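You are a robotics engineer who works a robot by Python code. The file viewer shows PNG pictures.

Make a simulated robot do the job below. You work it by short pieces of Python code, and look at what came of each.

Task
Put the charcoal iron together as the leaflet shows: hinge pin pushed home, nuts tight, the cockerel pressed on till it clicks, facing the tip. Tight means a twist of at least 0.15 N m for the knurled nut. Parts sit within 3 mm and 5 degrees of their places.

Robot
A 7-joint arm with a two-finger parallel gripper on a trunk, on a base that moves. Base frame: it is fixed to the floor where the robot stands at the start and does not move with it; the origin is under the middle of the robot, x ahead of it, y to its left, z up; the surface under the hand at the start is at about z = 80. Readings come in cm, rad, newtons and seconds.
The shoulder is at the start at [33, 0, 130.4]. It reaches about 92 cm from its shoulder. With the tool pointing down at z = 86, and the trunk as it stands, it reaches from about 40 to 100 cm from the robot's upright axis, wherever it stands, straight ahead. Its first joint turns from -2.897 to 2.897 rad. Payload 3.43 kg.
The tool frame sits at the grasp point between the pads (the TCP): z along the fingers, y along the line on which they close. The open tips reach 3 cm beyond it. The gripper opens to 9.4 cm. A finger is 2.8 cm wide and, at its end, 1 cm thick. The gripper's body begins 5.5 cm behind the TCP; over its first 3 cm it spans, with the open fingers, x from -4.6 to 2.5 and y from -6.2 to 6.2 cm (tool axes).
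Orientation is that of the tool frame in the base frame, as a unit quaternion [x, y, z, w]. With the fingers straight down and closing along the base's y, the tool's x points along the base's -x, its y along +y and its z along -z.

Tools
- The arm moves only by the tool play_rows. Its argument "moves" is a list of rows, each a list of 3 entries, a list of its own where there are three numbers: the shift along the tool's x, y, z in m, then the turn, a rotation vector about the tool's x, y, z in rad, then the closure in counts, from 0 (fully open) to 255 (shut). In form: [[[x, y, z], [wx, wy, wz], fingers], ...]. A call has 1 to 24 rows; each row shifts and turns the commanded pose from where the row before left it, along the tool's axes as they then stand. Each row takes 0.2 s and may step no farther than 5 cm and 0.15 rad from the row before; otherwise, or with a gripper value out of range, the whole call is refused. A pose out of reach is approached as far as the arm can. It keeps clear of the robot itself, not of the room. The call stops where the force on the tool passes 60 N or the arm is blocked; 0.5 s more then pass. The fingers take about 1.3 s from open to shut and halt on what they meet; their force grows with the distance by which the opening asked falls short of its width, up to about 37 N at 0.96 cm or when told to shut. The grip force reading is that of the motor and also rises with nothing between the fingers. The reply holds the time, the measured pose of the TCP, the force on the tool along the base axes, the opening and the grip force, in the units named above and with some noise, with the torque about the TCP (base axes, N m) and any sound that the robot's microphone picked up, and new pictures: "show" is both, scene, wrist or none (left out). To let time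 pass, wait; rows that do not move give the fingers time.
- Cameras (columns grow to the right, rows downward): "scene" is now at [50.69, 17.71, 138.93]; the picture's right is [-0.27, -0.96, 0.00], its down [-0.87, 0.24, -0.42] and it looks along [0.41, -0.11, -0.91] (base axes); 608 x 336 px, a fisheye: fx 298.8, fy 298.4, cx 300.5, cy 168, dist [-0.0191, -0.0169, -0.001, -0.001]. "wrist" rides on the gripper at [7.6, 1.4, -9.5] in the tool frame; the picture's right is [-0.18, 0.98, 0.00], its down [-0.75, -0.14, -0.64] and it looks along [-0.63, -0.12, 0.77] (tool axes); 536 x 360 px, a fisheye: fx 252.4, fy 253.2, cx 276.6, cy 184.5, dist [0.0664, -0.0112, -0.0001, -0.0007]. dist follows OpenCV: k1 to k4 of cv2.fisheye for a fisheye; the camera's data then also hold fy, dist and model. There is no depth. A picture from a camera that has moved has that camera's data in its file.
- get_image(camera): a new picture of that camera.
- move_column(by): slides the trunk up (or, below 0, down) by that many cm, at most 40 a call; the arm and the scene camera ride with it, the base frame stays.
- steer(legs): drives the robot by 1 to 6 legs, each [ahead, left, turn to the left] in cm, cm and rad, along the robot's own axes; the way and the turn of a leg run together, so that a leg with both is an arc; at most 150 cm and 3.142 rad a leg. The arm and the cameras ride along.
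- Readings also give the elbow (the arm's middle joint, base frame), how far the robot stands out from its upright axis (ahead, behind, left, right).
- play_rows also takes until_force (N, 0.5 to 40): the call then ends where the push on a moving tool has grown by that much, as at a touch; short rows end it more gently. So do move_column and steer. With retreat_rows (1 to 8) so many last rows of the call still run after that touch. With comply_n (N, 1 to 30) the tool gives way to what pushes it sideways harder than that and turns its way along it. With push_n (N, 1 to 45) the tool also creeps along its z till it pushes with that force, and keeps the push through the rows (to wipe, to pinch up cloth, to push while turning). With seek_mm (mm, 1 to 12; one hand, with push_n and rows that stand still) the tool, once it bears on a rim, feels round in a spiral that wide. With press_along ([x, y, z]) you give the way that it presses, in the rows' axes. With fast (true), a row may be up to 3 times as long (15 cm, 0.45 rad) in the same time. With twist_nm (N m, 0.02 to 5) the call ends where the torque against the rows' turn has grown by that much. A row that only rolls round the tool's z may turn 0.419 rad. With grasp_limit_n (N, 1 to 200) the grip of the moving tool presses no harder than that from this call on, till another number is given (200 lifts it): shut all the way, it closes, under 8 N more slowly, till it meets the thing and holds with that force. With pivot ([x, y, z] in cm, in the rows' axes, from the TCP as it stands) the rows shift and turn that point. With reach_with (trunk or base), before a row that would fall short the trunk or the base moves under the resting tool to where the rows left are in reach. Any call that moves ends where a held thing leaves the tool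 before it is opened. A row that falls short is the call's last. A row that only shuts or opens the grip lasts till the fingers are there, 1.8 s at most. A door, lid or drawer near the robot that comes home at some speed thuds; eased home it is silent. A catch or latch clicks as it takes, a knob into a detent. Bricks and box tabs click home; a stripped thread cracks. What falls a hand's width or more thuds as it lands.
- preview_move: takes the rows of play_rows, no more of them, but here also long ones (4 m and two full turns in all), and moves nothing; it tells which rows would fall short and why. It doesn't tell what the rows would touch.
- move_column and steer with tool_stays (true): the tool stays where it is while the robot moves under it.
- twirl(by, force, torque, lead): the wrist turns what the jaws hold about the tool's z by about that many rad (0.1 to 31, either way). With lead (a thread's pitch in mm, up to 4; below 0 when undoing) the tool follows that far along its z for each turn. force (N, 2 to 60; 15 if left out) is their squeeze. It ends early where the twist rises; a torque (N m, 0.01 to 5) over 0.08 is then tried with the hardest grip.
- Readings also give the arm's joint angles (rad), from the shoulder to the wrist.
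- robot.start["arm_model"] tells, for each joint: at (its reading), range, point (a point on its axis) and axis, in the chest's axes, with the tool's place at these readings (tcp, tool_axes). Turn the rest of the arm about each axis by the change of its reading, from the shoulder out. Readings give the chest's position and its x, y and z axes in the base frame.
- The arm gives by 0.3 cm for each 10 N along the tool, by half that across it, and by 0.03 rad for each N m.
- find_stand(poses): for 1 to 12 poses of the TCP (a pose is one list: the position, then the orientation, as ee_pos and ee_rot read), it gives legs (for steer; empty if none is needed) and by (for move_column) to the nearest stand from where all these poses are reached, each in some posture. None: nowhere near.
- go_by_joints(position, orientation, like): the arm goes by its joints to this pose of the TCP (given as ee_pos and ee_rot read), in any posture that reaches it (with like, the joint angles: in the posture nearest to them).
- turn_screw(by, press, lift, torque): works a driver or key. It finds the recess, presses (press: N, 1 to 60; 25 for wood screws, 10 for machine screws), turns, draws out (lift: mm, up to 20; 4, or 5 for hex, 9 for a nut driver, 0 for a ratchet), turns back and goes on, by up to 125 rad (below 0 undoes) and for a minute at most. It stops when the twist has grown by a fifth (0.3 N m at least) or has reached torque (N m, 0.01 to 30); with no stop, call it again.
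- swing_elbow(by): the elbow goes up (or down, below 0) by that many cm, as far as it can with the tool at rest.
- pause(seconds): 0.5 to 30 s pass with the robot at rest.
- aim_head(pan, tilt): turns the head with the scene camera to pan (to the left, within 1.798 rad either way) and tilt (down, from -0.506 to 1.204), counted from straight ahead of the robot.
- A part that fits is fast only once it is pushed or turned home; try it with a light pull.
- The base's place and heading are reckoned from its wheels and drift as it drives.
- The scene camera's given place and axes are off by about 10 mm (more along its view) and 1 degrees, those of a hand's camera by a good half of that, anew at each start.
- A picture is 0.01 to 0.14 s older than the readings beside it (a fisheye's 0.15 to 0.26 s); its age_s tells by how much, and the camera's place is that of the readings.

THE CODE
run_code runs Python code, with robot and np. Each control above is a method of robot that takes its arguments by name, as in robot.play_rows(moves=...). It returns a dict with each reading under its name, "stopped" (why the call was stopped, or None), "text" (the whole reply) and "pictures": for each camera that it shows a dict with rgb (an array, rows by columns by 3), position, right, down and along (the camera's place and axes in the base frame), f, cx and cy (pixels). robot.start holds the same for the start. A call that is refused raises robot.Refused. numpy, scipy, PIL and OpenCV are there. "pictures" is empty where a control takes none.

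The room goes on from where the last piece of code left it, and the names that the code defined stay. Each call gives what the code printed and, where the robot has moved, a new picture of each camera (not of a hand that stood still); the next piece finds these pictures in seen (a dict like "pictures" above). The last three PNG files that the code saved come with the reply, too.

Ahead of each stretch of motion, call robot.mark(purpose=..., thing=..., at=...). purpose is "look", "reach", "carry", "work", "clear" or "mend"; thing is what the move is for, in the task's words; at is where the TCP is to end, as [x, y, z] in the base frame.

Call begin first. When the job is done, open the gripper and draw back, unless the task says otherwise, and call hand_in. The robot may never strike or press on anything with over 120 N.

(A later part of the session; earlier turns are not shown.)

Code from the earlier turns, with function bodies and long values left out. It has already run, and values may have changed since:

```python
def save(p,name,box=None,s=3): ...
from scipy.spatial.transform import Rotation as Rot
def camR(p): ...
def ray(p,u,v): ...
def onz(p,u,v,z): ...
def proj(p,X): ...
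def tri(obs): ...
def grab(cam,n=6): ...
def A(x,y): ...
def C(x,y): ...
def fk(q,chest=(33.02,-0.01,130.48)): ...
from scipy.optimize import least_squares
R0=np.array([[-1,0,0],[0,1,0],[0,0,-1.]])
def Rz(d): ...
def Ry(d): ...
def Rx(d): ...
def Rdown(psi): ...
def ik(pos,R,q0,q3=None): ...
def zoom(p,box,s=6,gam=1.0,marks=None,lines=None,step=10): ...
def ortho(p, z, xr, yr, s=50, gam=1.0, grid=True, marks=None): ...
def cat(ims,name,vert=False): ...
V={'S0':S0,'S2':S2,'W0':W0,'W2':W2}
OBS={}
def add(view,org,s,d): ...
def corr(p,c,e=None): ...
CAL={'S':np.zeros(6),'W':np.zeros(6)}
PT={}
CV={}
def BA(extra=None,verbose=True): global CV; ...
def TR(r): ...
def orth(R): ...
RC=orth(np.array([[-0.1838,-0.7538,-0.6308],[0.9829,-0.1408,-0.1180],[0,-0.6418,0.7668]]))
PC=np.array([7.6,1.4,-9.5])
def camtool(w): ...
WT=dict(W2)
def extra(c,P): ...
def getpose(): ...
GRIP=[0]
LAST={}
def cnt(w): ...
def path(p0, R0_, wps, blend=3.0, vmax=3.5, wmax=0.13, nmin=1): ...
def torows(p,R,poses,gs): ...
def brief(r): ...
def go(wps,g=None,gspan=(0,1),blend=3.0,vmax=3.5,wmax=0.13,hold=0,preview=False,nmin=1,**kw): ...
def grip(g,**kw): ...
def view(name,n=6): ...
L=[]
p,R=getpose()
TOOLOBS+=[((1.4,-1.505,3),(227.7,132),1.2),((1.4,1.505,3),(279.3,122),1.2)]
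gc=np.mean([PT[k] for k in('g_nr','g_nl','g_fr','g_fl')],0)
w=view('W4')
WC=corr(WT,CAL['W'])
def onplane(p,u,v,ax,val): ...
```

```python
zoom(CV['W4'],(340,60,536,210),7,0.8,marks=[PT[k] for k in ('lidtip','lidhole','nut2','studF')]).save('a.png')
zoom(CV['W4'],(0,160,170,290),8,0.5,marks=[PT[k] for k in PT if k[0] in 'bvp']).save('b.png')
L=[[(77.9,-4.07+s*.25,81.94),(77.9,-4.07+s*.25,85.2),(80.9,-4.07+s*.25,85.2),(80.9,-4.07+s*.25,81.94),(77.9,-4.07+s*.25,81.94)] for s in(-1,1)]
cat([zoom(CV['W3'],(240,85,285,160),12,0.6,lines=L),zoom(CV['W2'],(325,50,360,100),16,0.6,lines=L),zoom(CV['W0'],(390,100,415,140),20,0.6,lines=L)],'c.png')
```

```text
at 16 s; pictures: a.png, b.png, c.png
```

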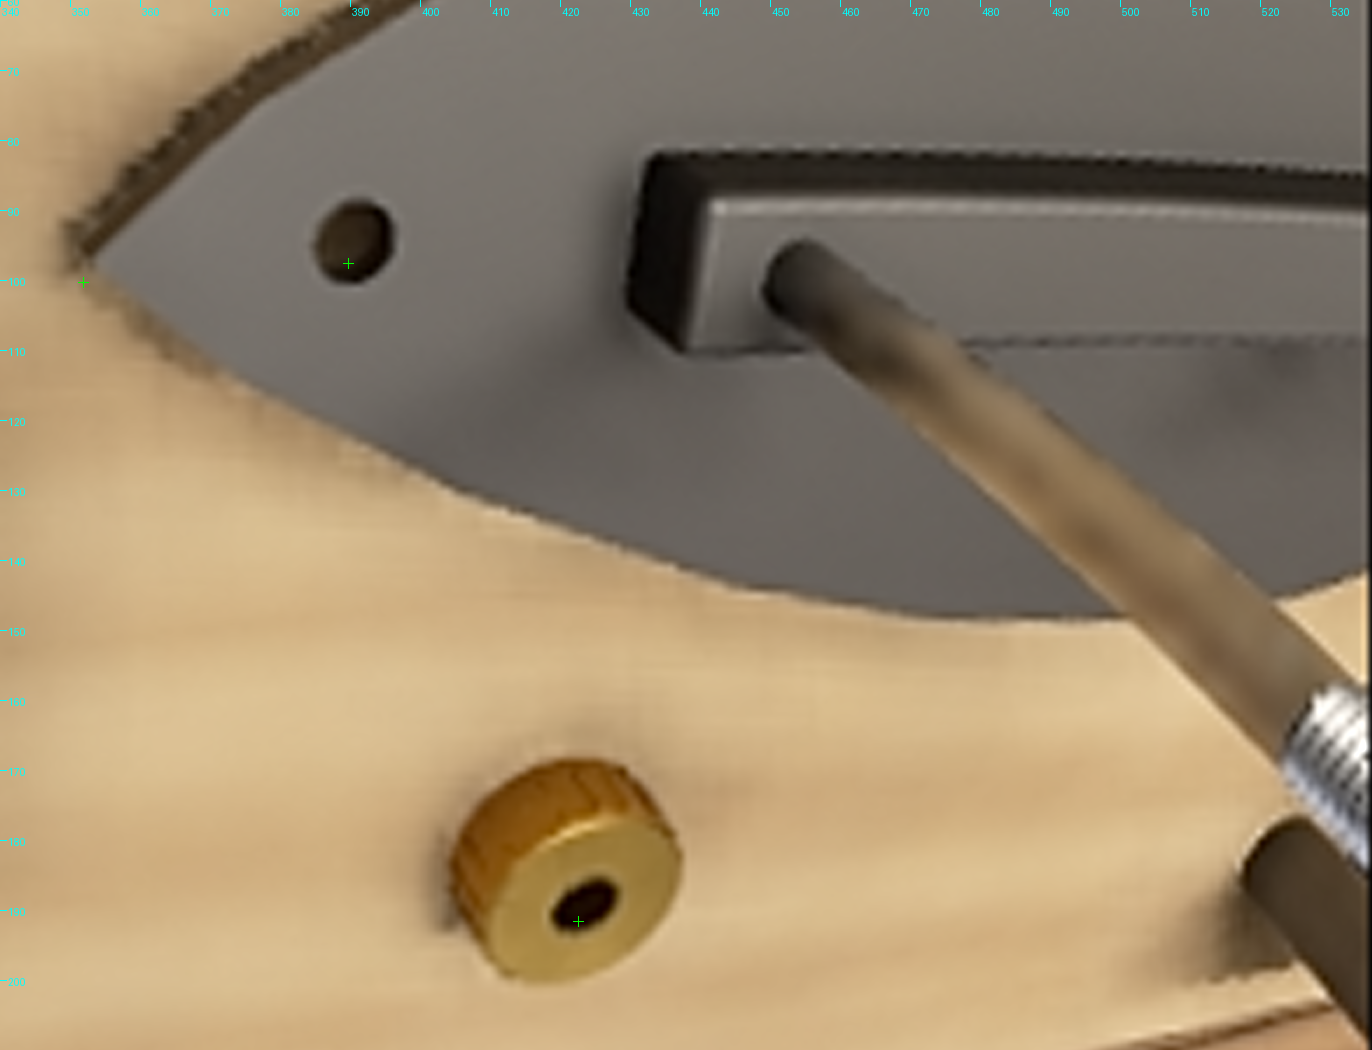

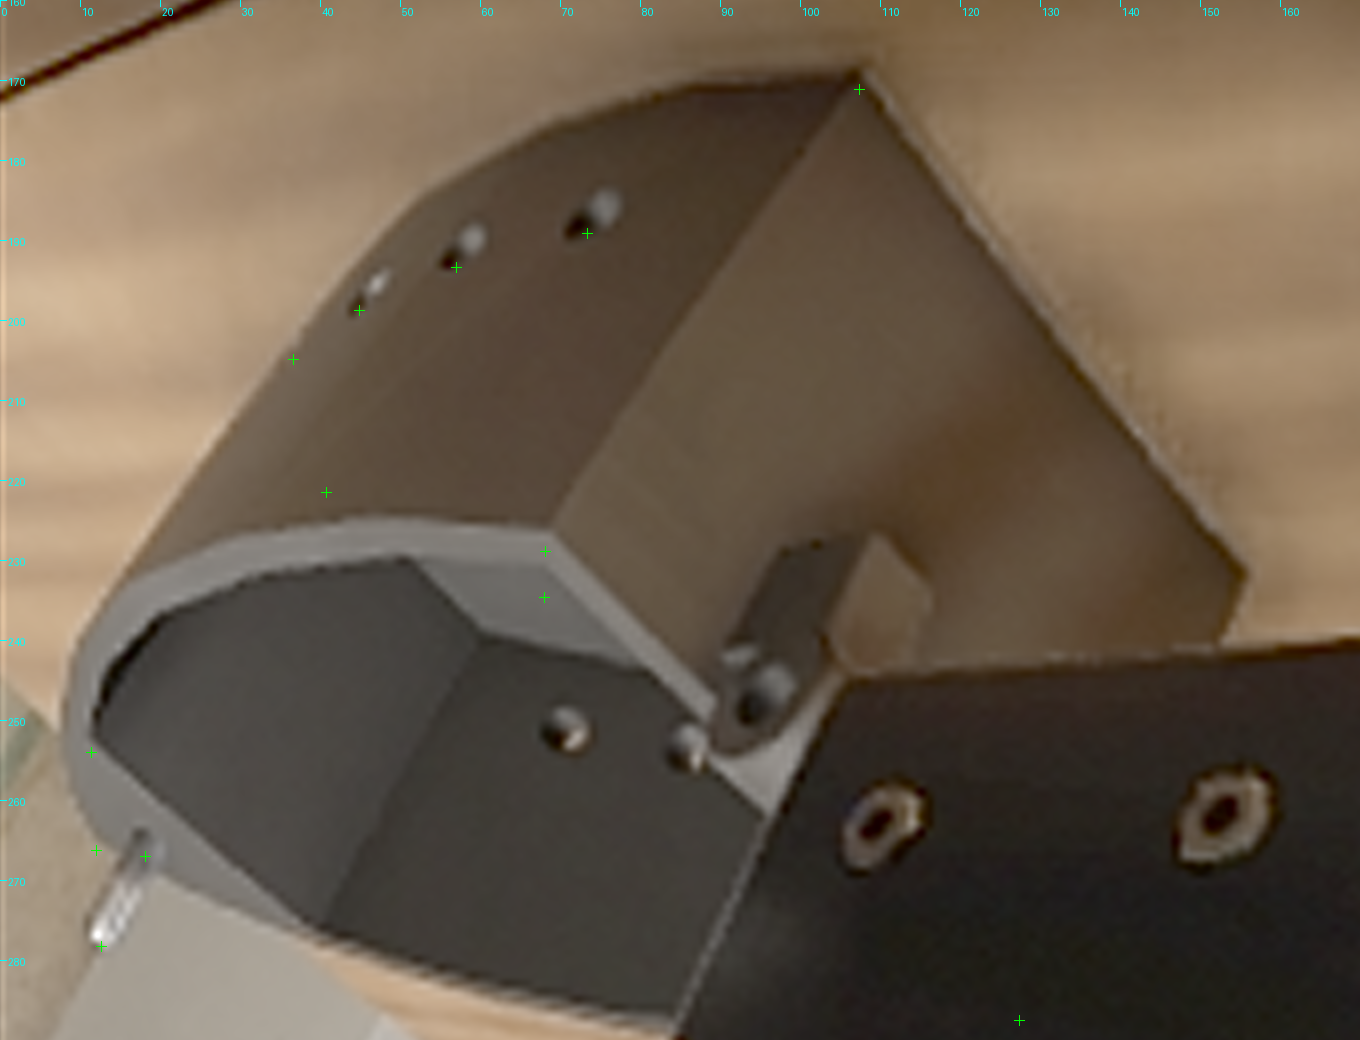

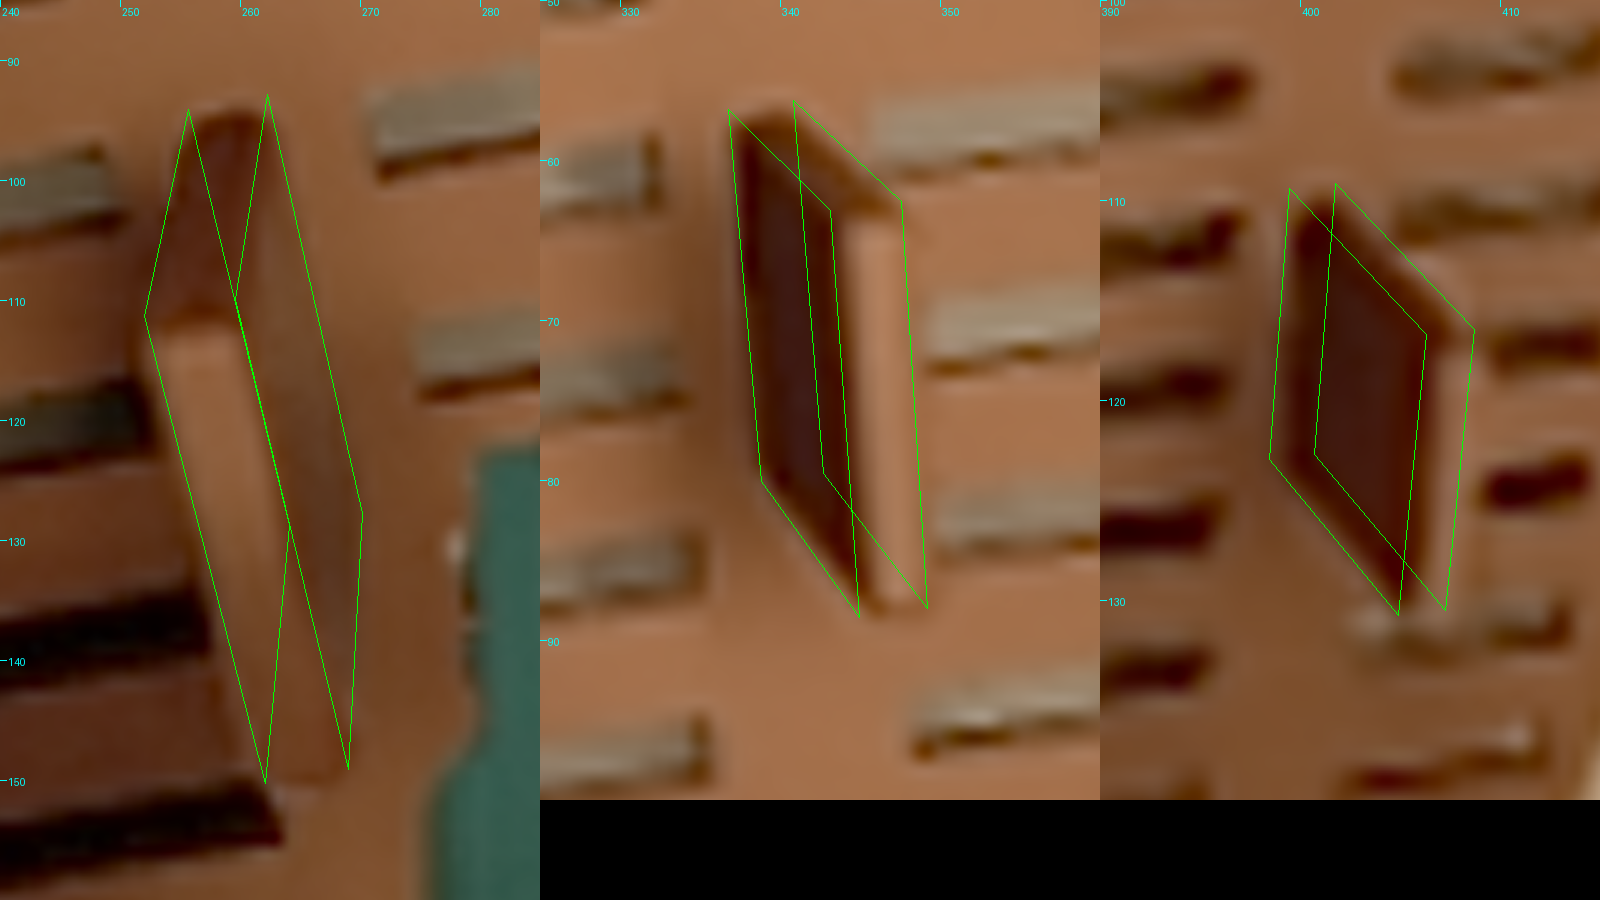

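```python
add('W4',(340,60),7,{'lidtip':(92,262),'lidhole':(354,241),'nut2':(585,904)})
add('W4',(0,160),8,{'b_botN':(866,66),'b_topN':(553,534),'b_inN':(546,569),'b_frN':(90,740),'v1':(594,215),'v2':(463,247),'v3':(369,293),'postt':(103,934),'b_frF':(322,928),'b_floorF':(481,632),'lugN':(760,694),'b_botF':(1250,570)})
import copy
Vcam={k:dict(v) for k,v in V.items()}
def eeview(v):
    q=dict(v);p,R=TR(v['r']);Rc=orth(camR(v))@RC.T
    q['position']=p+Rc@PC;return q
for k in V:
    if k[0]=='W':
        p,R=TR(V[k]['r']);pc,Rc=camtool(V[k]);f=fk(V[k]['r']['joint angles'],V[k]['r']['chest position'])
        print(k,(p-pc).round(2),Rot.from_matrix(R@Rc.T).as_rotvec().round(4),(f[0]-pc).round(2),Rot.from_matrix(f[1]@Rc.T).as_rotvec().round(4),V[k]['r']['chest position'])
BA(extra,False)
for k in V:
    if k[0]=='W': print(k,(CV[k]['position']-corr(V[k],CAL['W'])['position']).round(3),Rot.from_matrix(camR(CV[k])@camR(corr(V[k],CAL['W'])).T).as_rotvec().round(4))
for k in V:
    if k[0]=='W': V[k]=eeview(Vcam[k])
BA(extra,False)
for k in V:
    if k[0]=='W': print(k,(CV[k]['position']-corr(V[k],CAL['W'])['position']).round(3),Rot.from_matrix(camR(CV[k])@camR(corr(V[k],CAL['W'])).T).as_rotvec().round(4))
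```

```text
W0 [-0.15 -0.2  -0.17] [ 0.0008 -0.0004  0.0006] [-0.1  -0.17 -0.04] [ 0.0011 -0.0007 -0.0003] [33.02, -0.01, 130.48]
W2 [ 0.15 -0.16 -0.11] [-0.0002  0.0004 -0.0004] [ 0.03 -0.12 -0.07] [ 0.0008 -0.0002  0.0002] [33.01, -0.06, 130.31]
W3 [-0.09  0.05 -0.04] [ 0.0013  0.0008 -0.0001] [-0.16  0.09  0.06] [ 0.0025 -0.0002 -0.0011] [32.96, 0.07, 130.47]
W4 [ 0.2  -0.06  0.11] [ 0.0009 -0.0013 -0.0001] [ 0.04 -0.03  0.17] [-0.0006 -0.0019 -0.0006] [32.96, 0.07, 130.47]
S [ 0.664 -0.421 -0.746  0.008  0.     0.004] 
W [ 1.084  0.097 -0.478 -0.002  0.001  0.004] [0.049 0.062 0.133 0.003 0.002 0.003] cost 41.5 165
W0 [-0.003 -0.004  0.016] [ 0.0003 -0.0002 -0.0002]
W2 [ 0.006 -0.022 -0.035] [-0.0011  0.0007  0.0001]
W3 [-0.047  0.068 -0.031] [0.0015 0.0008 0.0001]
W4 [ 0.05  -0.032  0.054] [-0.0007 -0.0013 -0.0001]
S [ 0.846 -0.403 -0.824  0.01  -0.003  0.006] 
W [ 1.001  0.061 -0.499 -0.005  0.006  0.008] [0.049 0.063 0.133 0.003 0.002 0.003] cost 42.5 165
W0 [0.03  0.003 0.009] [ 0.0001 -0.0017 -0.0005]
W2 [-0.064 -0.002  0.027] [-0.0005  0.0023  0.0003]
W3 [ 0.074  0.008 -0.01 ] [ 0.0007 -0.0012  0.0001]
W4 [-0.042 -0.006 -0.021] [-0.0002  0.0007 -0.0001]
at 16 s; pictures: none, as the robot has not moved
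```

```python
def mixview(v):
    q=dict(v);p,R=TR(v['r']);pc,Rc=camtool(v);q['position']=np.array(v['position'])+0.55*(p-pc);return q
for k in V:
    if k[0]=='W': V[k]=mixview(Vcam[k])
BA(extra,False)
for k in V:
    if k[0]=='W': print(k,(CV[k]['position']-corr(V[k],CAL['W'])['position']).round(3),Rot.from_matrix(camR(CV[k])@camR(corr(V[k],CAL['W'])).T).as_rotvec().round(4))
def getpose():
    pc,R=camtool(robot.get_image(camera='wrist')['pictures']['wrist']);return pc+0.55*(np.array(LAST['r']['ee_pos'])-pc),R
def brief(r):
    LAST['r']=r;p,R=getpose()
    print('t',r['time_s'],'stop',r['stopped'],'| tcp',p.round(2),'ee',r['ee_pos'],'zyx',Rot.from_matrix(R@R0.T).as_euler('ZYX',degrees=True).round(2),'F',r['ft_force'],r.get('mean force'),'T',r['torque'],'open',r['opening'],r['grasp_force'],'q',r['joint angles'])
    known=('time_s','ee_','ft_force','mean force','torque:','opening','grasp_force','joint angles','elbow','trunk travel','robot x','stands out','chest','head pan','joints allow')
    for l in r['text'].split('\n'):
        if l and not l.startswith(known): print('   >>',l)
def view(name,n=6):
    v=grab('wrist' if name[0]=='W' else 'scene',n);v['r']=LAST['r'];Vcam[name]=v;V[name]=mixview(v) if name[0]=='W' else v;CV[name]=corr(V[name],CAL[name[0]]);return CV[name]
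gc=np.mean([PT[k] for k in('g_nr','g_nl','g_fr','g_fl')],0);print(gc,getpose()[0])
for k,uv in {'g_nr':(160+155/6,146/6),'g_nl':(160+651/6,15/6),'g_fl':(160+987/6,1210/6)}.items(): print(k,onz(CV['W4'],*uv,gc[2]).round(2),PT[k].round(2))
```

```text
S [ 0.766 -0.418 -0.787  0.009 -0.001  0.005] 
W [ 1.038  0.08  -0.489 -0.003  0.004  0.006] [0.049 0.062 0.133 0.003 0.002 0.003] cost 37.4 165
W0 [ 0.016 -0.001  0.012] [ 0.0002 -0.0011 -0.0004]
W2 [-0.032 -0.012 -0.004] [-0.0007  0.0016  0.0002]
W3 [ 0.018  0.033 -0.019] [ 0.0011 -0.0003  0.0001]
W4 [-0.003 -0.017  0.011] [-0.0004 -0.0002 -0.0001]
[78.79734381 -4.01894664 81.83403845] [79.40917052 -3.92454408 85.99991828]
g_nr [71.75 -6.24 81.83] [71.75 -6.27 81.83]
g_nl [71.72 -1.8  81.83] [71.74 -1.8  81.83]
g_fl [85.91 -0.21 81.83] [85.87 -0.21 81.84]
at 16 s; pictures: none, as the robot has not moved
```

```python
robot.mark(purpose='mend',thing='grate',at=[79.47,-4.02,85.1])
r=grip(cnt(1.8))
r=go([([79.47,-4.02,85.1],Rdown(0))],nmin=2)
r=grip(255)
w=view('W5');zoom(w,(160,0,370,220),6,0.8).save('a.png')
```

```text
t 17.0 stop None | tcp [79.38 -3.95 86.  ] ee [79.47, -3.98, 86.05] zyx [ 0.13 -0.14  0.06] F [-1.0, 0.5, 0.3] [-0.16, 0.28, 0.17] T [0.02, -0.04, 0.04] open 1.77 0.1 q [0.902, 1.382, -2.112, 1.899, 1.183, -1.136, 1.131]
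t 17.7 stop None | tcp [79.38 -3.93 85.31] ee [79.37, -4.04, 85.3] zyx [ 0.18 -0.09  0.12] F [-1.1, 0.0, 0.0] None T [0.01, 0.01, -0.02] open 1.77 0.0 q [0.894, 1.377, -2.129, 1.883, 1.18, -1.119, 1.133]
t 18.5 stop None | tcp [79.41 -3.91 85.32] ee [79.39, -4.02, 85.31] zyx [ 0.19 -0.07  0.09] F [0.7, 0.2, 1.0] [-0.1, 0.36, 1.03] T [0.0, 0.15, 0.0] open 0.99 37.2 q [0.894, 1.377, -2.128, 1.881, 1.18, -1.119, 1.133]
at 19 s; pictures: scene, wrist, a.png
```

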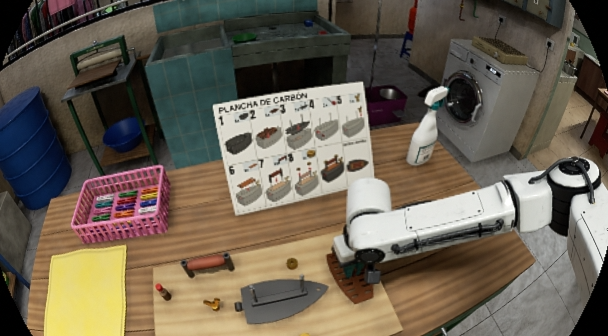

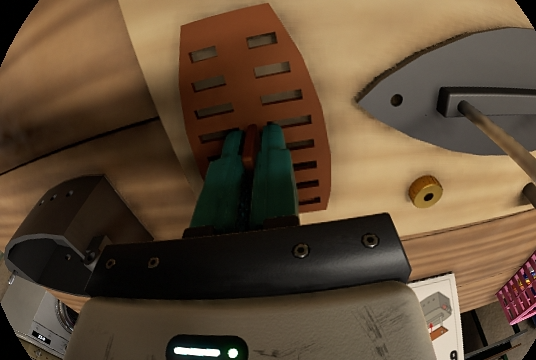

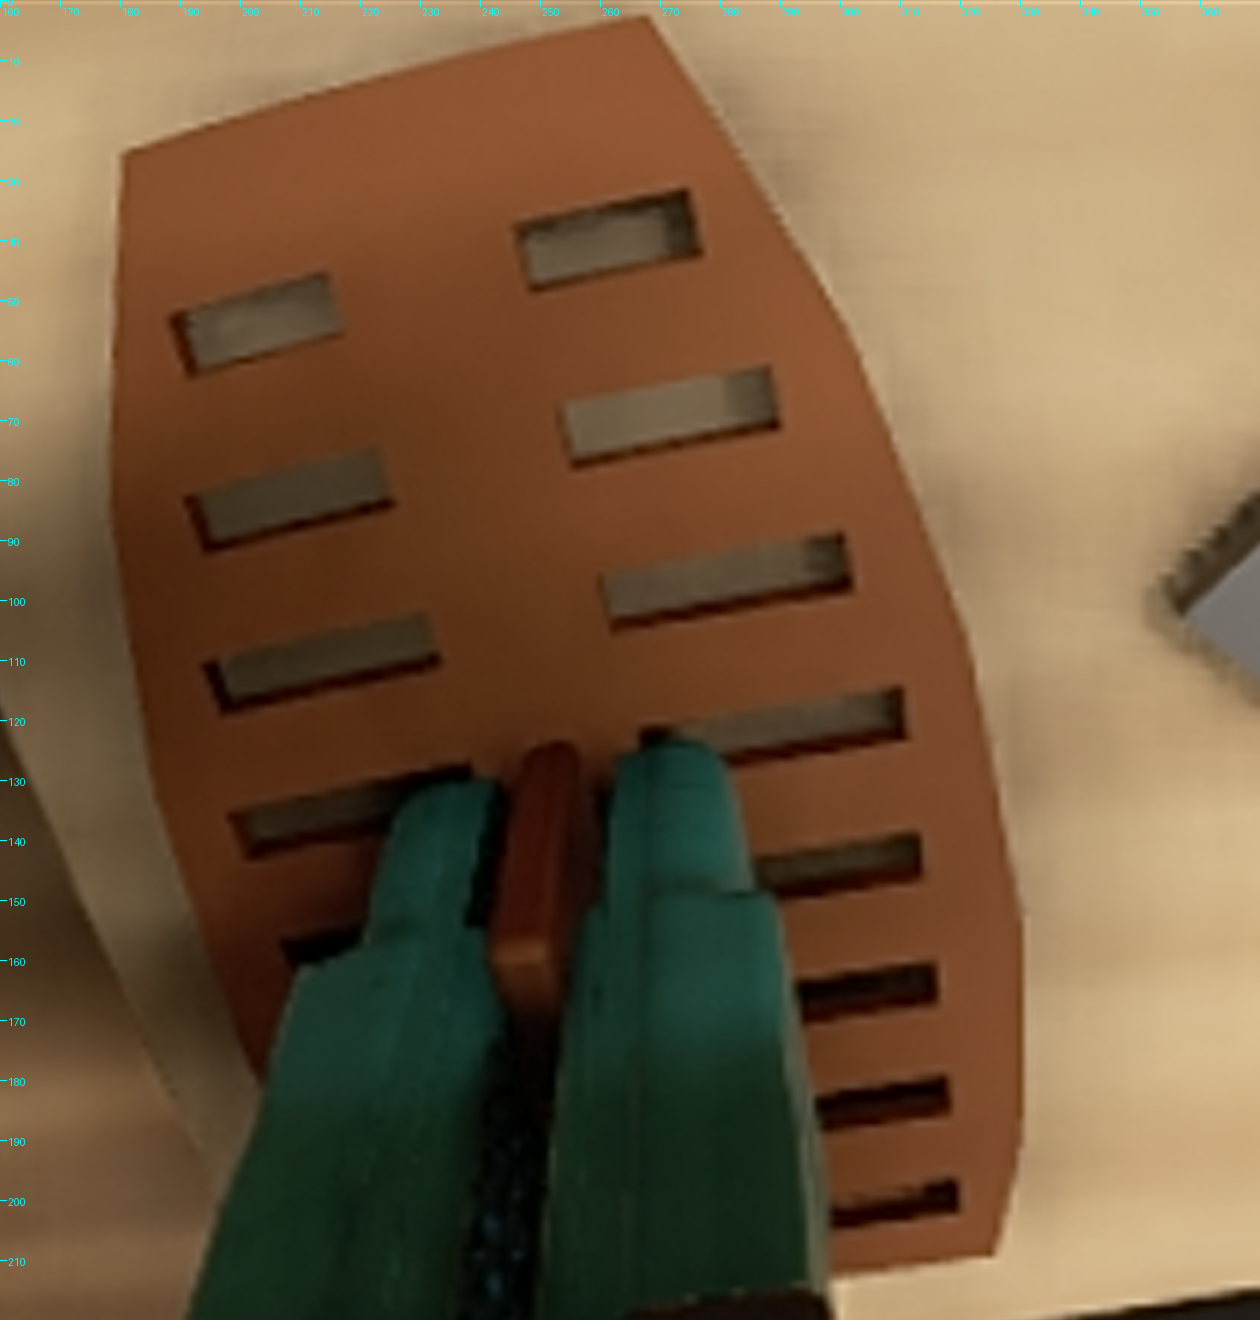

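```python
zoom(CV['W5'],(340,70,480,220),7,0.8,marks=[PT[k] for k in ('lidtip','lidhole','nut2','studF')]).save('a.png')
zoom(CV['W5'],(0,165,170,295),8,0.5,marks=[PT[k] for k in PT if k[0] in 'bvp']).save('b.png')
print(PT['lugN'])
```

```text
[ 82.63692748 -17.13675203  86.83267321]
at 19 s; pictures: a.png, b.png
```

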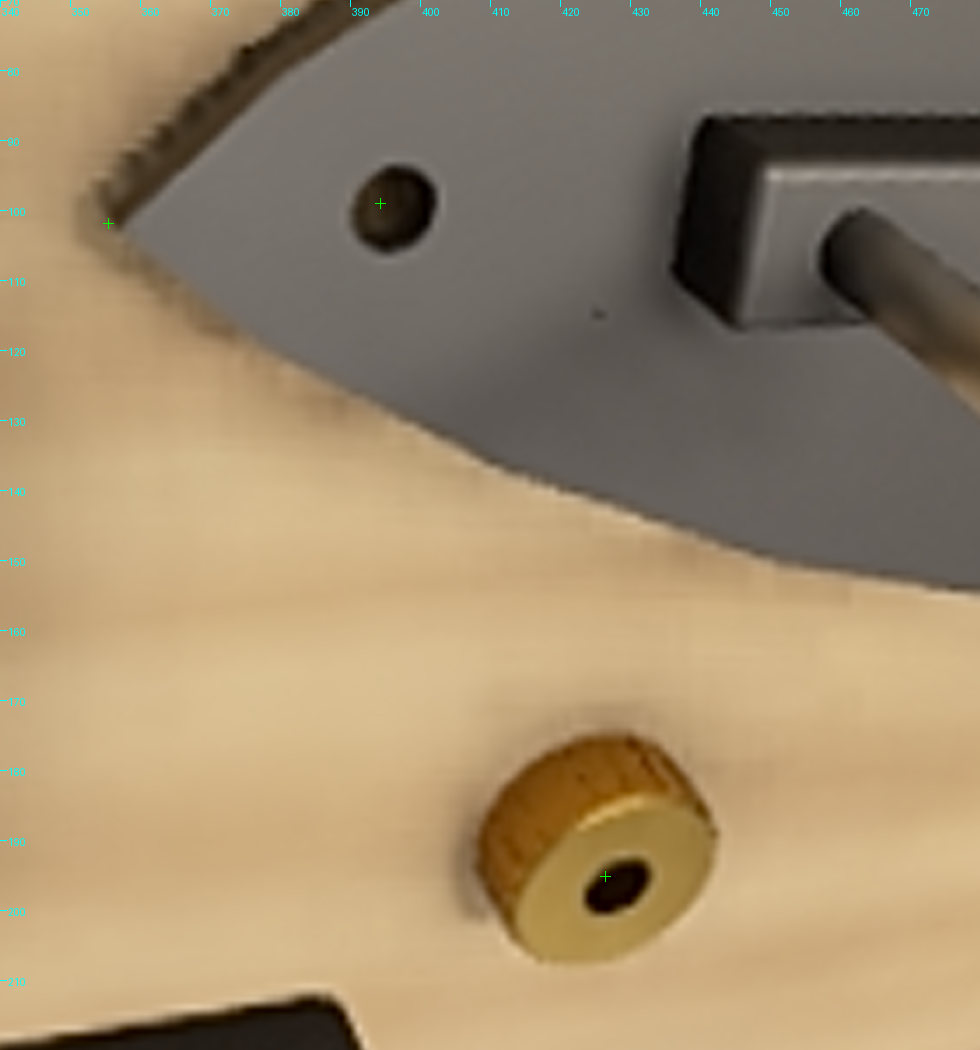

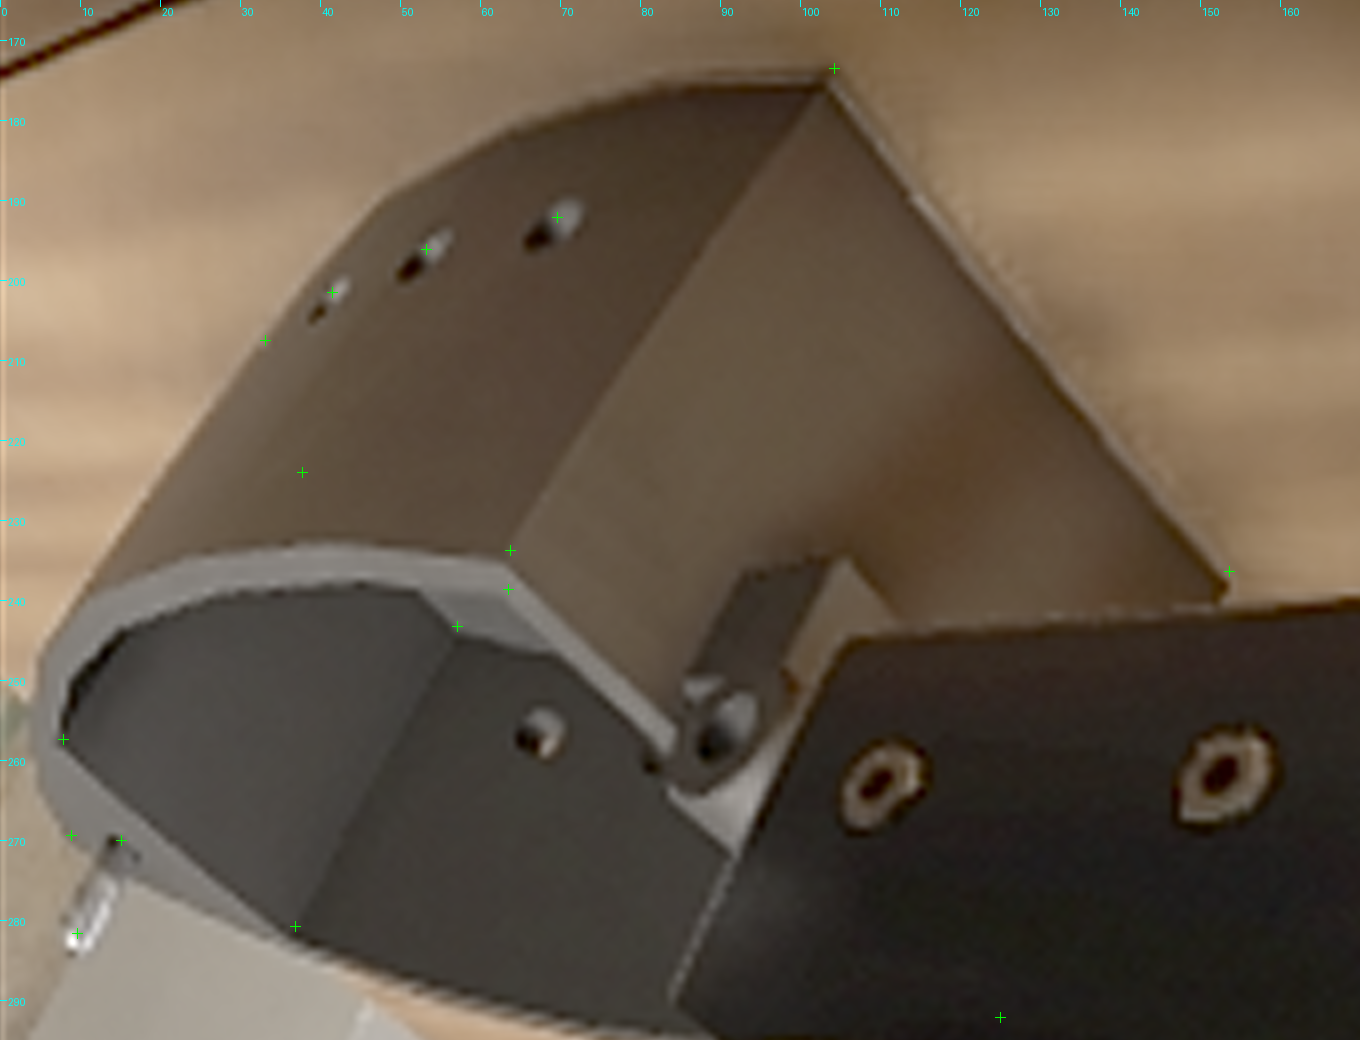

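```python
add('W5',(340,70),7,{'lidtip':(122,232),'lidhole':(394,209),'nut2':(617,886)})
add('W5',(0,165),8,{'b_botN':(831,77),'b_topN':(506,564),'b_inN':(503,600),'b_frN':(59,744),'v1':(553,226),'v2':(424,256),'v3':(328,299),'postt':(78,941),'b_frF':(295,935),'b_floorF':(456,632),'lugN':(726,727),'b_botF':(1231,582)})
import inspect
SIG=[.08,.08,.08,.001,.001,.001]
def BA(extra=None,verbose=True):
    from scipy.sparse import lil_matrix
    names=[k for k in OBS if len(set(v if v[0]=='W' else 'S' for v in OBS[k]))>=2];vs=sorted({v for k in names for v in OBS[k]})
    X0=[PT[k] if k in PT else tri([(corr(V[v],CAL[v[0]]),*uv) for v,uv in OBS[k].items()])[0] for k in names]
    x0=np.r_[CAL['S'],CAL['W'],np.zeros(6*len(vs)),np.ravel(X0)]
    idx={v:[i for i,k in enumerate(names) if v in OBS[k]] for v in vs};uv={v:np.array([OBS[names[i]][v] for i in idx[v]]) for v in vs}
    def un(x): return {'S':x[:6],'W':x[6:12]},x[12:12+6*len(vs)].reshape(-1,6),x[12+6*len(vs):].reshape(-1,3)
    def f(x):
        c,e,X=un(x);o=[c['S']/[1,1,1.5,.017,.017,.017],c['W']/[.5,.5,.7,.01,.01,.01],(e/SIG).ravel()]
        for j,v in enumerate(vs): o.append(((proj(corr(V[v],c[v[0]],e[j]),X[idx[v]])-uv[v])/0.35).ravel())
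        if extra: o.append(extra(c,dict(zip(names,X))))
        return np.concatenate(o)
    s=least_squares(f,x0,loss='soft_l1',f_scale=2.0,x_scale='jac',ftol=1e-5);c,e,X=un(s.x);CAL.update(c)
    sd=np.sqrt(np.diag(np.linalg.pinv(s.jac.T@s.jac)))
    for j,v in enumerate(vs): CV[v]=corr(V[v],c[v[0]],e[j])
    for i,k in enumerate(names):
        PT[k]=X[i]
        if verbose is True or (verbose and any(k.startswith(t) for t in verbose)): print(k,X[i].round(2),un(sd)[2][i].round(2),'err',max((round(float(np.linalg.norm(proj(CV[v],X[i])-u)),1),v) for v,u in OBS[k].items()))
    print('S',c['S'].round(3),'\nW',c['W'].round(4),sd[6:12].round(3),'cost',round(s.cost,1),len(s.fun)-len(s.x))
def toolof(w):
    wc=corr(WT,CAL['W']);R=camR(w)@camR(wc).T;return w['position']-R@wc['position'],R
BA(extra,['g_','b_','lug','post'])
for k in V:
    if k[0]=='W': p,R=toolof(CV[k]);print(k,p.round(2),Rot.from_matrix(R@R0.T).as_euler('ZYX',degrees=True).round(2))
gz=PT['g_nr'][2];p,R=toolof(CV['W5']);GT={}
for k,uv in {'g_nr':(160+122/6,153/6),'g_nl':(160+648/6,14/6),'g_fl':(160+997/6,1253/6)}.items():
    X=onz(CV['W5'],*uv,gz);GT[k]=R.T@(X-p);print(k,X.round(2),PT[k].round(2),GT[k].round(2))
```

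```text
g_nr [71.75 -6.25 81.86] [0.09 0.07 0.16] err (0.4, 'S2')
g_nl [71.74 -1.78 81.86] [0.09 0.07 0.16] err (0.2, 'W0')
g_fr [85.82 -7.77 81.87] [0.12 0.08 0.16] err (0.2, 'W2')
g_fl [85.86 -0.19 81.88] [0.12 0.07 0.16] err (0.5, 'W0')
b_botN [ 80.45 -18.27  79.87] [0.11 0.08 0.16] err (0.5, 'W2')
b_topN [ 80.44 -18.18  86.72] [0.1  0.08 0.14] err (0.5, 'W3')
b_inN [ 80.89 -18.7   86.74] [0.1  0.07 0.14] err (0.5, 'S0')
b_inF [ 88.55 -18.24  86.73] [0.12 0.08 0.15] err (0.6, 'W0')
b_tip [ 85.83 -36.95  86.74] [0.15 0.11 0.15] err (0.2, 'W2')
b_frN [ 83.35 -32.85  86.74] [0.13 0.1  0.15] err (0.3, 'W5')
postb [ 85.71 -34.75  86.81] [0.14 0.12 0.17] err (0.4, 'W2')
b_frF [ 88.09 -32.89  86.54] [0.26 0.44 0.21] err (0.3, 'W3')
postt [ 85.75 -34.58  88.41] [0.14 0.14 0.16] err (0.3, 'W5')
b_floorN [ 84.23 -32.83  81.01] [0.16 0.17 0.21] err (0.3, 'W3')
b_floorF [ 87.92 -32.72  80.94] [0.28 0.47 0.29] err (0.1, 'W5')
lugN [ 82.65 -17.12  86.86] [0.14 0.16 0.17] err (0.3, 'W5')
b_botF [ 89.05 -17.7   79.94] [0.26 0.24 0.28] err (0.1, 'W5')
S [ 0.766 -0.403 -0.81   0.009 -0.001  0.005] 
W [ 1.0313  0.0816 -0.4953 -0.0031  0.0042  0.0063] [0.05  0.061 0.133 0.003 0.003 0.003] cost 49.6 195
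W0 [ 63.55 -27.27 115.57] [-0.05  0.   -0.03]
W2 [ 78.01 -12.99 102.98] [-0.2  -0.11  0.22]
W3 [79.4  -4.03 90.27] [ 0.11  0.4  -0.27]
W4 [79.4  -3.93 86.06] [ 0.12 -0.16  0.06]
W5 [79.4  -3.95 85.21] [ 0.2  -0.06  0.07]
g_nr [71.71 -6.28 81.86] [71.75 -6.25 81.86] [ 7.7  -2.31  3.34]
g_nl [71.69 -1.82 81.86] [71.74 -1.78 81.86] [7.71 2.15 3.35]
g_fl [85.84 -0.2  81.86] [85.86 -0.19 81.88] [-6.46  3.73  3.36]
at 19 s; pictures: none, as the robot has not moved
```

```python
CMD=[np.array([79.40,-3.95,85.2]),toolof(CV['W5'])[1]]
def go(wps,g=None,gspan=(0,1),blend=3.0,vmax=3.5,wmax=0.13,hold=0,preview=False,nmin=1,**kw):
    p,R=CMD;poses=path(p,R,wps,blend,vmax,wmax,nmin);n=len(poses)
    g1=GRIP[0] if g is None else g
    gs=[round(GRIP[0]+(g1-GRIP[0])*np.clip(((i+1)/n-gspan[0])/(gspan[1]-gspan[0]),0,1)) for i in range(n)]
    rows=torows(p,R,poses,gs)+[[[0,0,0],[0,0,0],int(g1)]]*hold
    if preview: print(len(rows));print(robot.preview_move(moves=torows(p,R,[(np.array(a,float),b) for a,b in wps],[g1]*len(wps)))['text']);return
    for i in range(0,len(rows),24):
        r=robot.play_rows(moves=rows[i:i+24],**kw)
        if r['stopped']:break
    GRIP[0]=g1;brief(r)
    if r['stopped'] or 'push_n' in kw or 'comply_n' in kw: CMD[:]=getpose()
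    else:
        CMD[:]=poses[-1];print('   rows',len(rows),'meas-cmd',(getpose()[0]-CMD[0]).round(2))
    return r
robot.mark(purpose='carry',thing='grate',at=[85.06,-24.96,92.3])
r=go([([79.4,-4.2,91],Rdown(0)),([80.5,-9,95.5],Rdown(22)),([85.06,-24.96,95.5],Rdown(93.45)),([85.06,-24.96,92.3],Rdown(93.45))],hold=2)
w=view('W6');zoom(w,(140,0,390,240),5,0.55,marks=[PT[k] for k in PT if k[0] in 'bp']).save('a.png')
```

```text
t 22.6 stop None | tcp [ 84.95 -24.92  92.27] ee [84.9, -24.96, 92.26] zyx [93.    0.26  0.12] F [-0.5, 0.0, -2.9] [0.3, -0.45, -3.42] T [0.0, 0.02, 0.0] open 0.99 36.7 q [1.045, 1.545, -2.04, 1.55, 1.548, -1.103, -1.107]
   rows 20 meas-cmd [-0.11  0.04 -0.03]
at 23 s; pictures: scene, wrist, a.png
```

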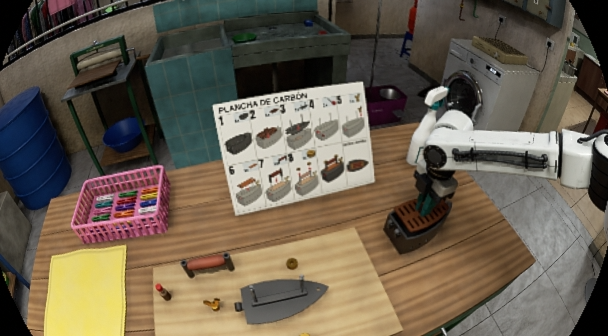

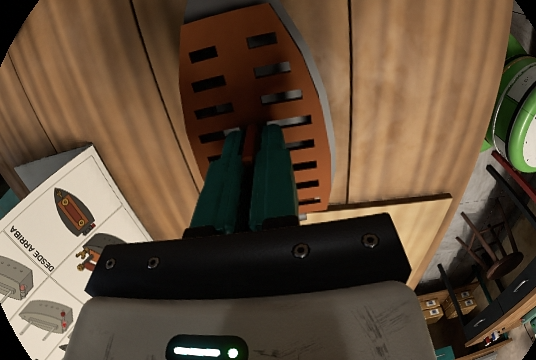

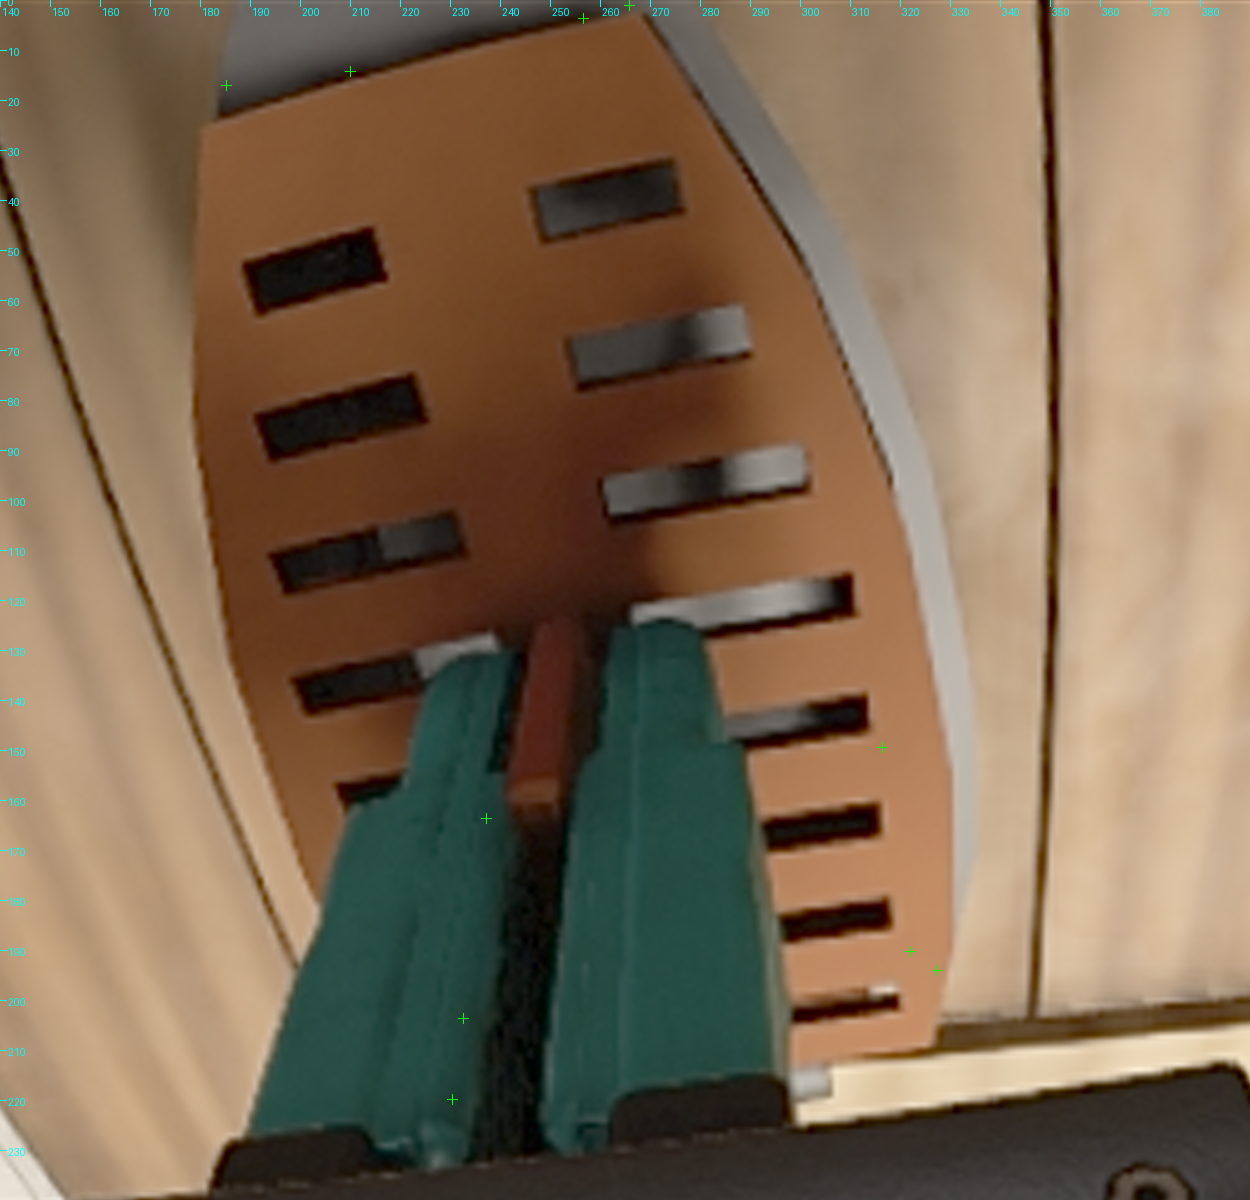

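```python
zr=86.74
cat([ortho(CV['W2'],zr,(78,91),(-38,-15),60,0.6),ortho(CV['W6'],zr,(78,91),(-38,-15),60,0.6)],'a.png',True)
zoom(CV['W6'],(0,135,150,360),6,1.0).rotate(-125,expand=True).save('b.png')
cat([zoom(CV['W6'],(290,180,470,240),8,0.7,marks=[PT['board_nr']]),ortho(CV['W6'],79.9,(58,96),(-40,-8),25),],'c.png',True)
for v,uvs in {'W6':[(349,5),(350.5,100),(347,200),(140,31),(160,98),(199,192)],'W2':[(37,136),(287,54),(85,204),(337,161)]}.items():
    for uv in uvs: print(v,onz(CV[v],*uv,79.9).round(2))
```

```text
W6 [ 76.9  -32.02  79.9 ]
W6 [ 76.94 -23.44  79.9 ]
W6 [ 76.87 -10.45  79.9 ]
W6 [ 94.65 -33.    79.9 ]
W6 [ 94.87 -26.44  79.9 ]
W6 [ 94.68 -14.33  79.9 ]
W2 [ 77.07 -57.51  79.9 ]
W2 [ 77.02 -10.12  79.9 ]
W2 [ 94.92 -57.51  79.9 ]
W2 [94.84 -4.92 79.9 ]
at 23 s; pictures: a.png, b.png, c.png
```

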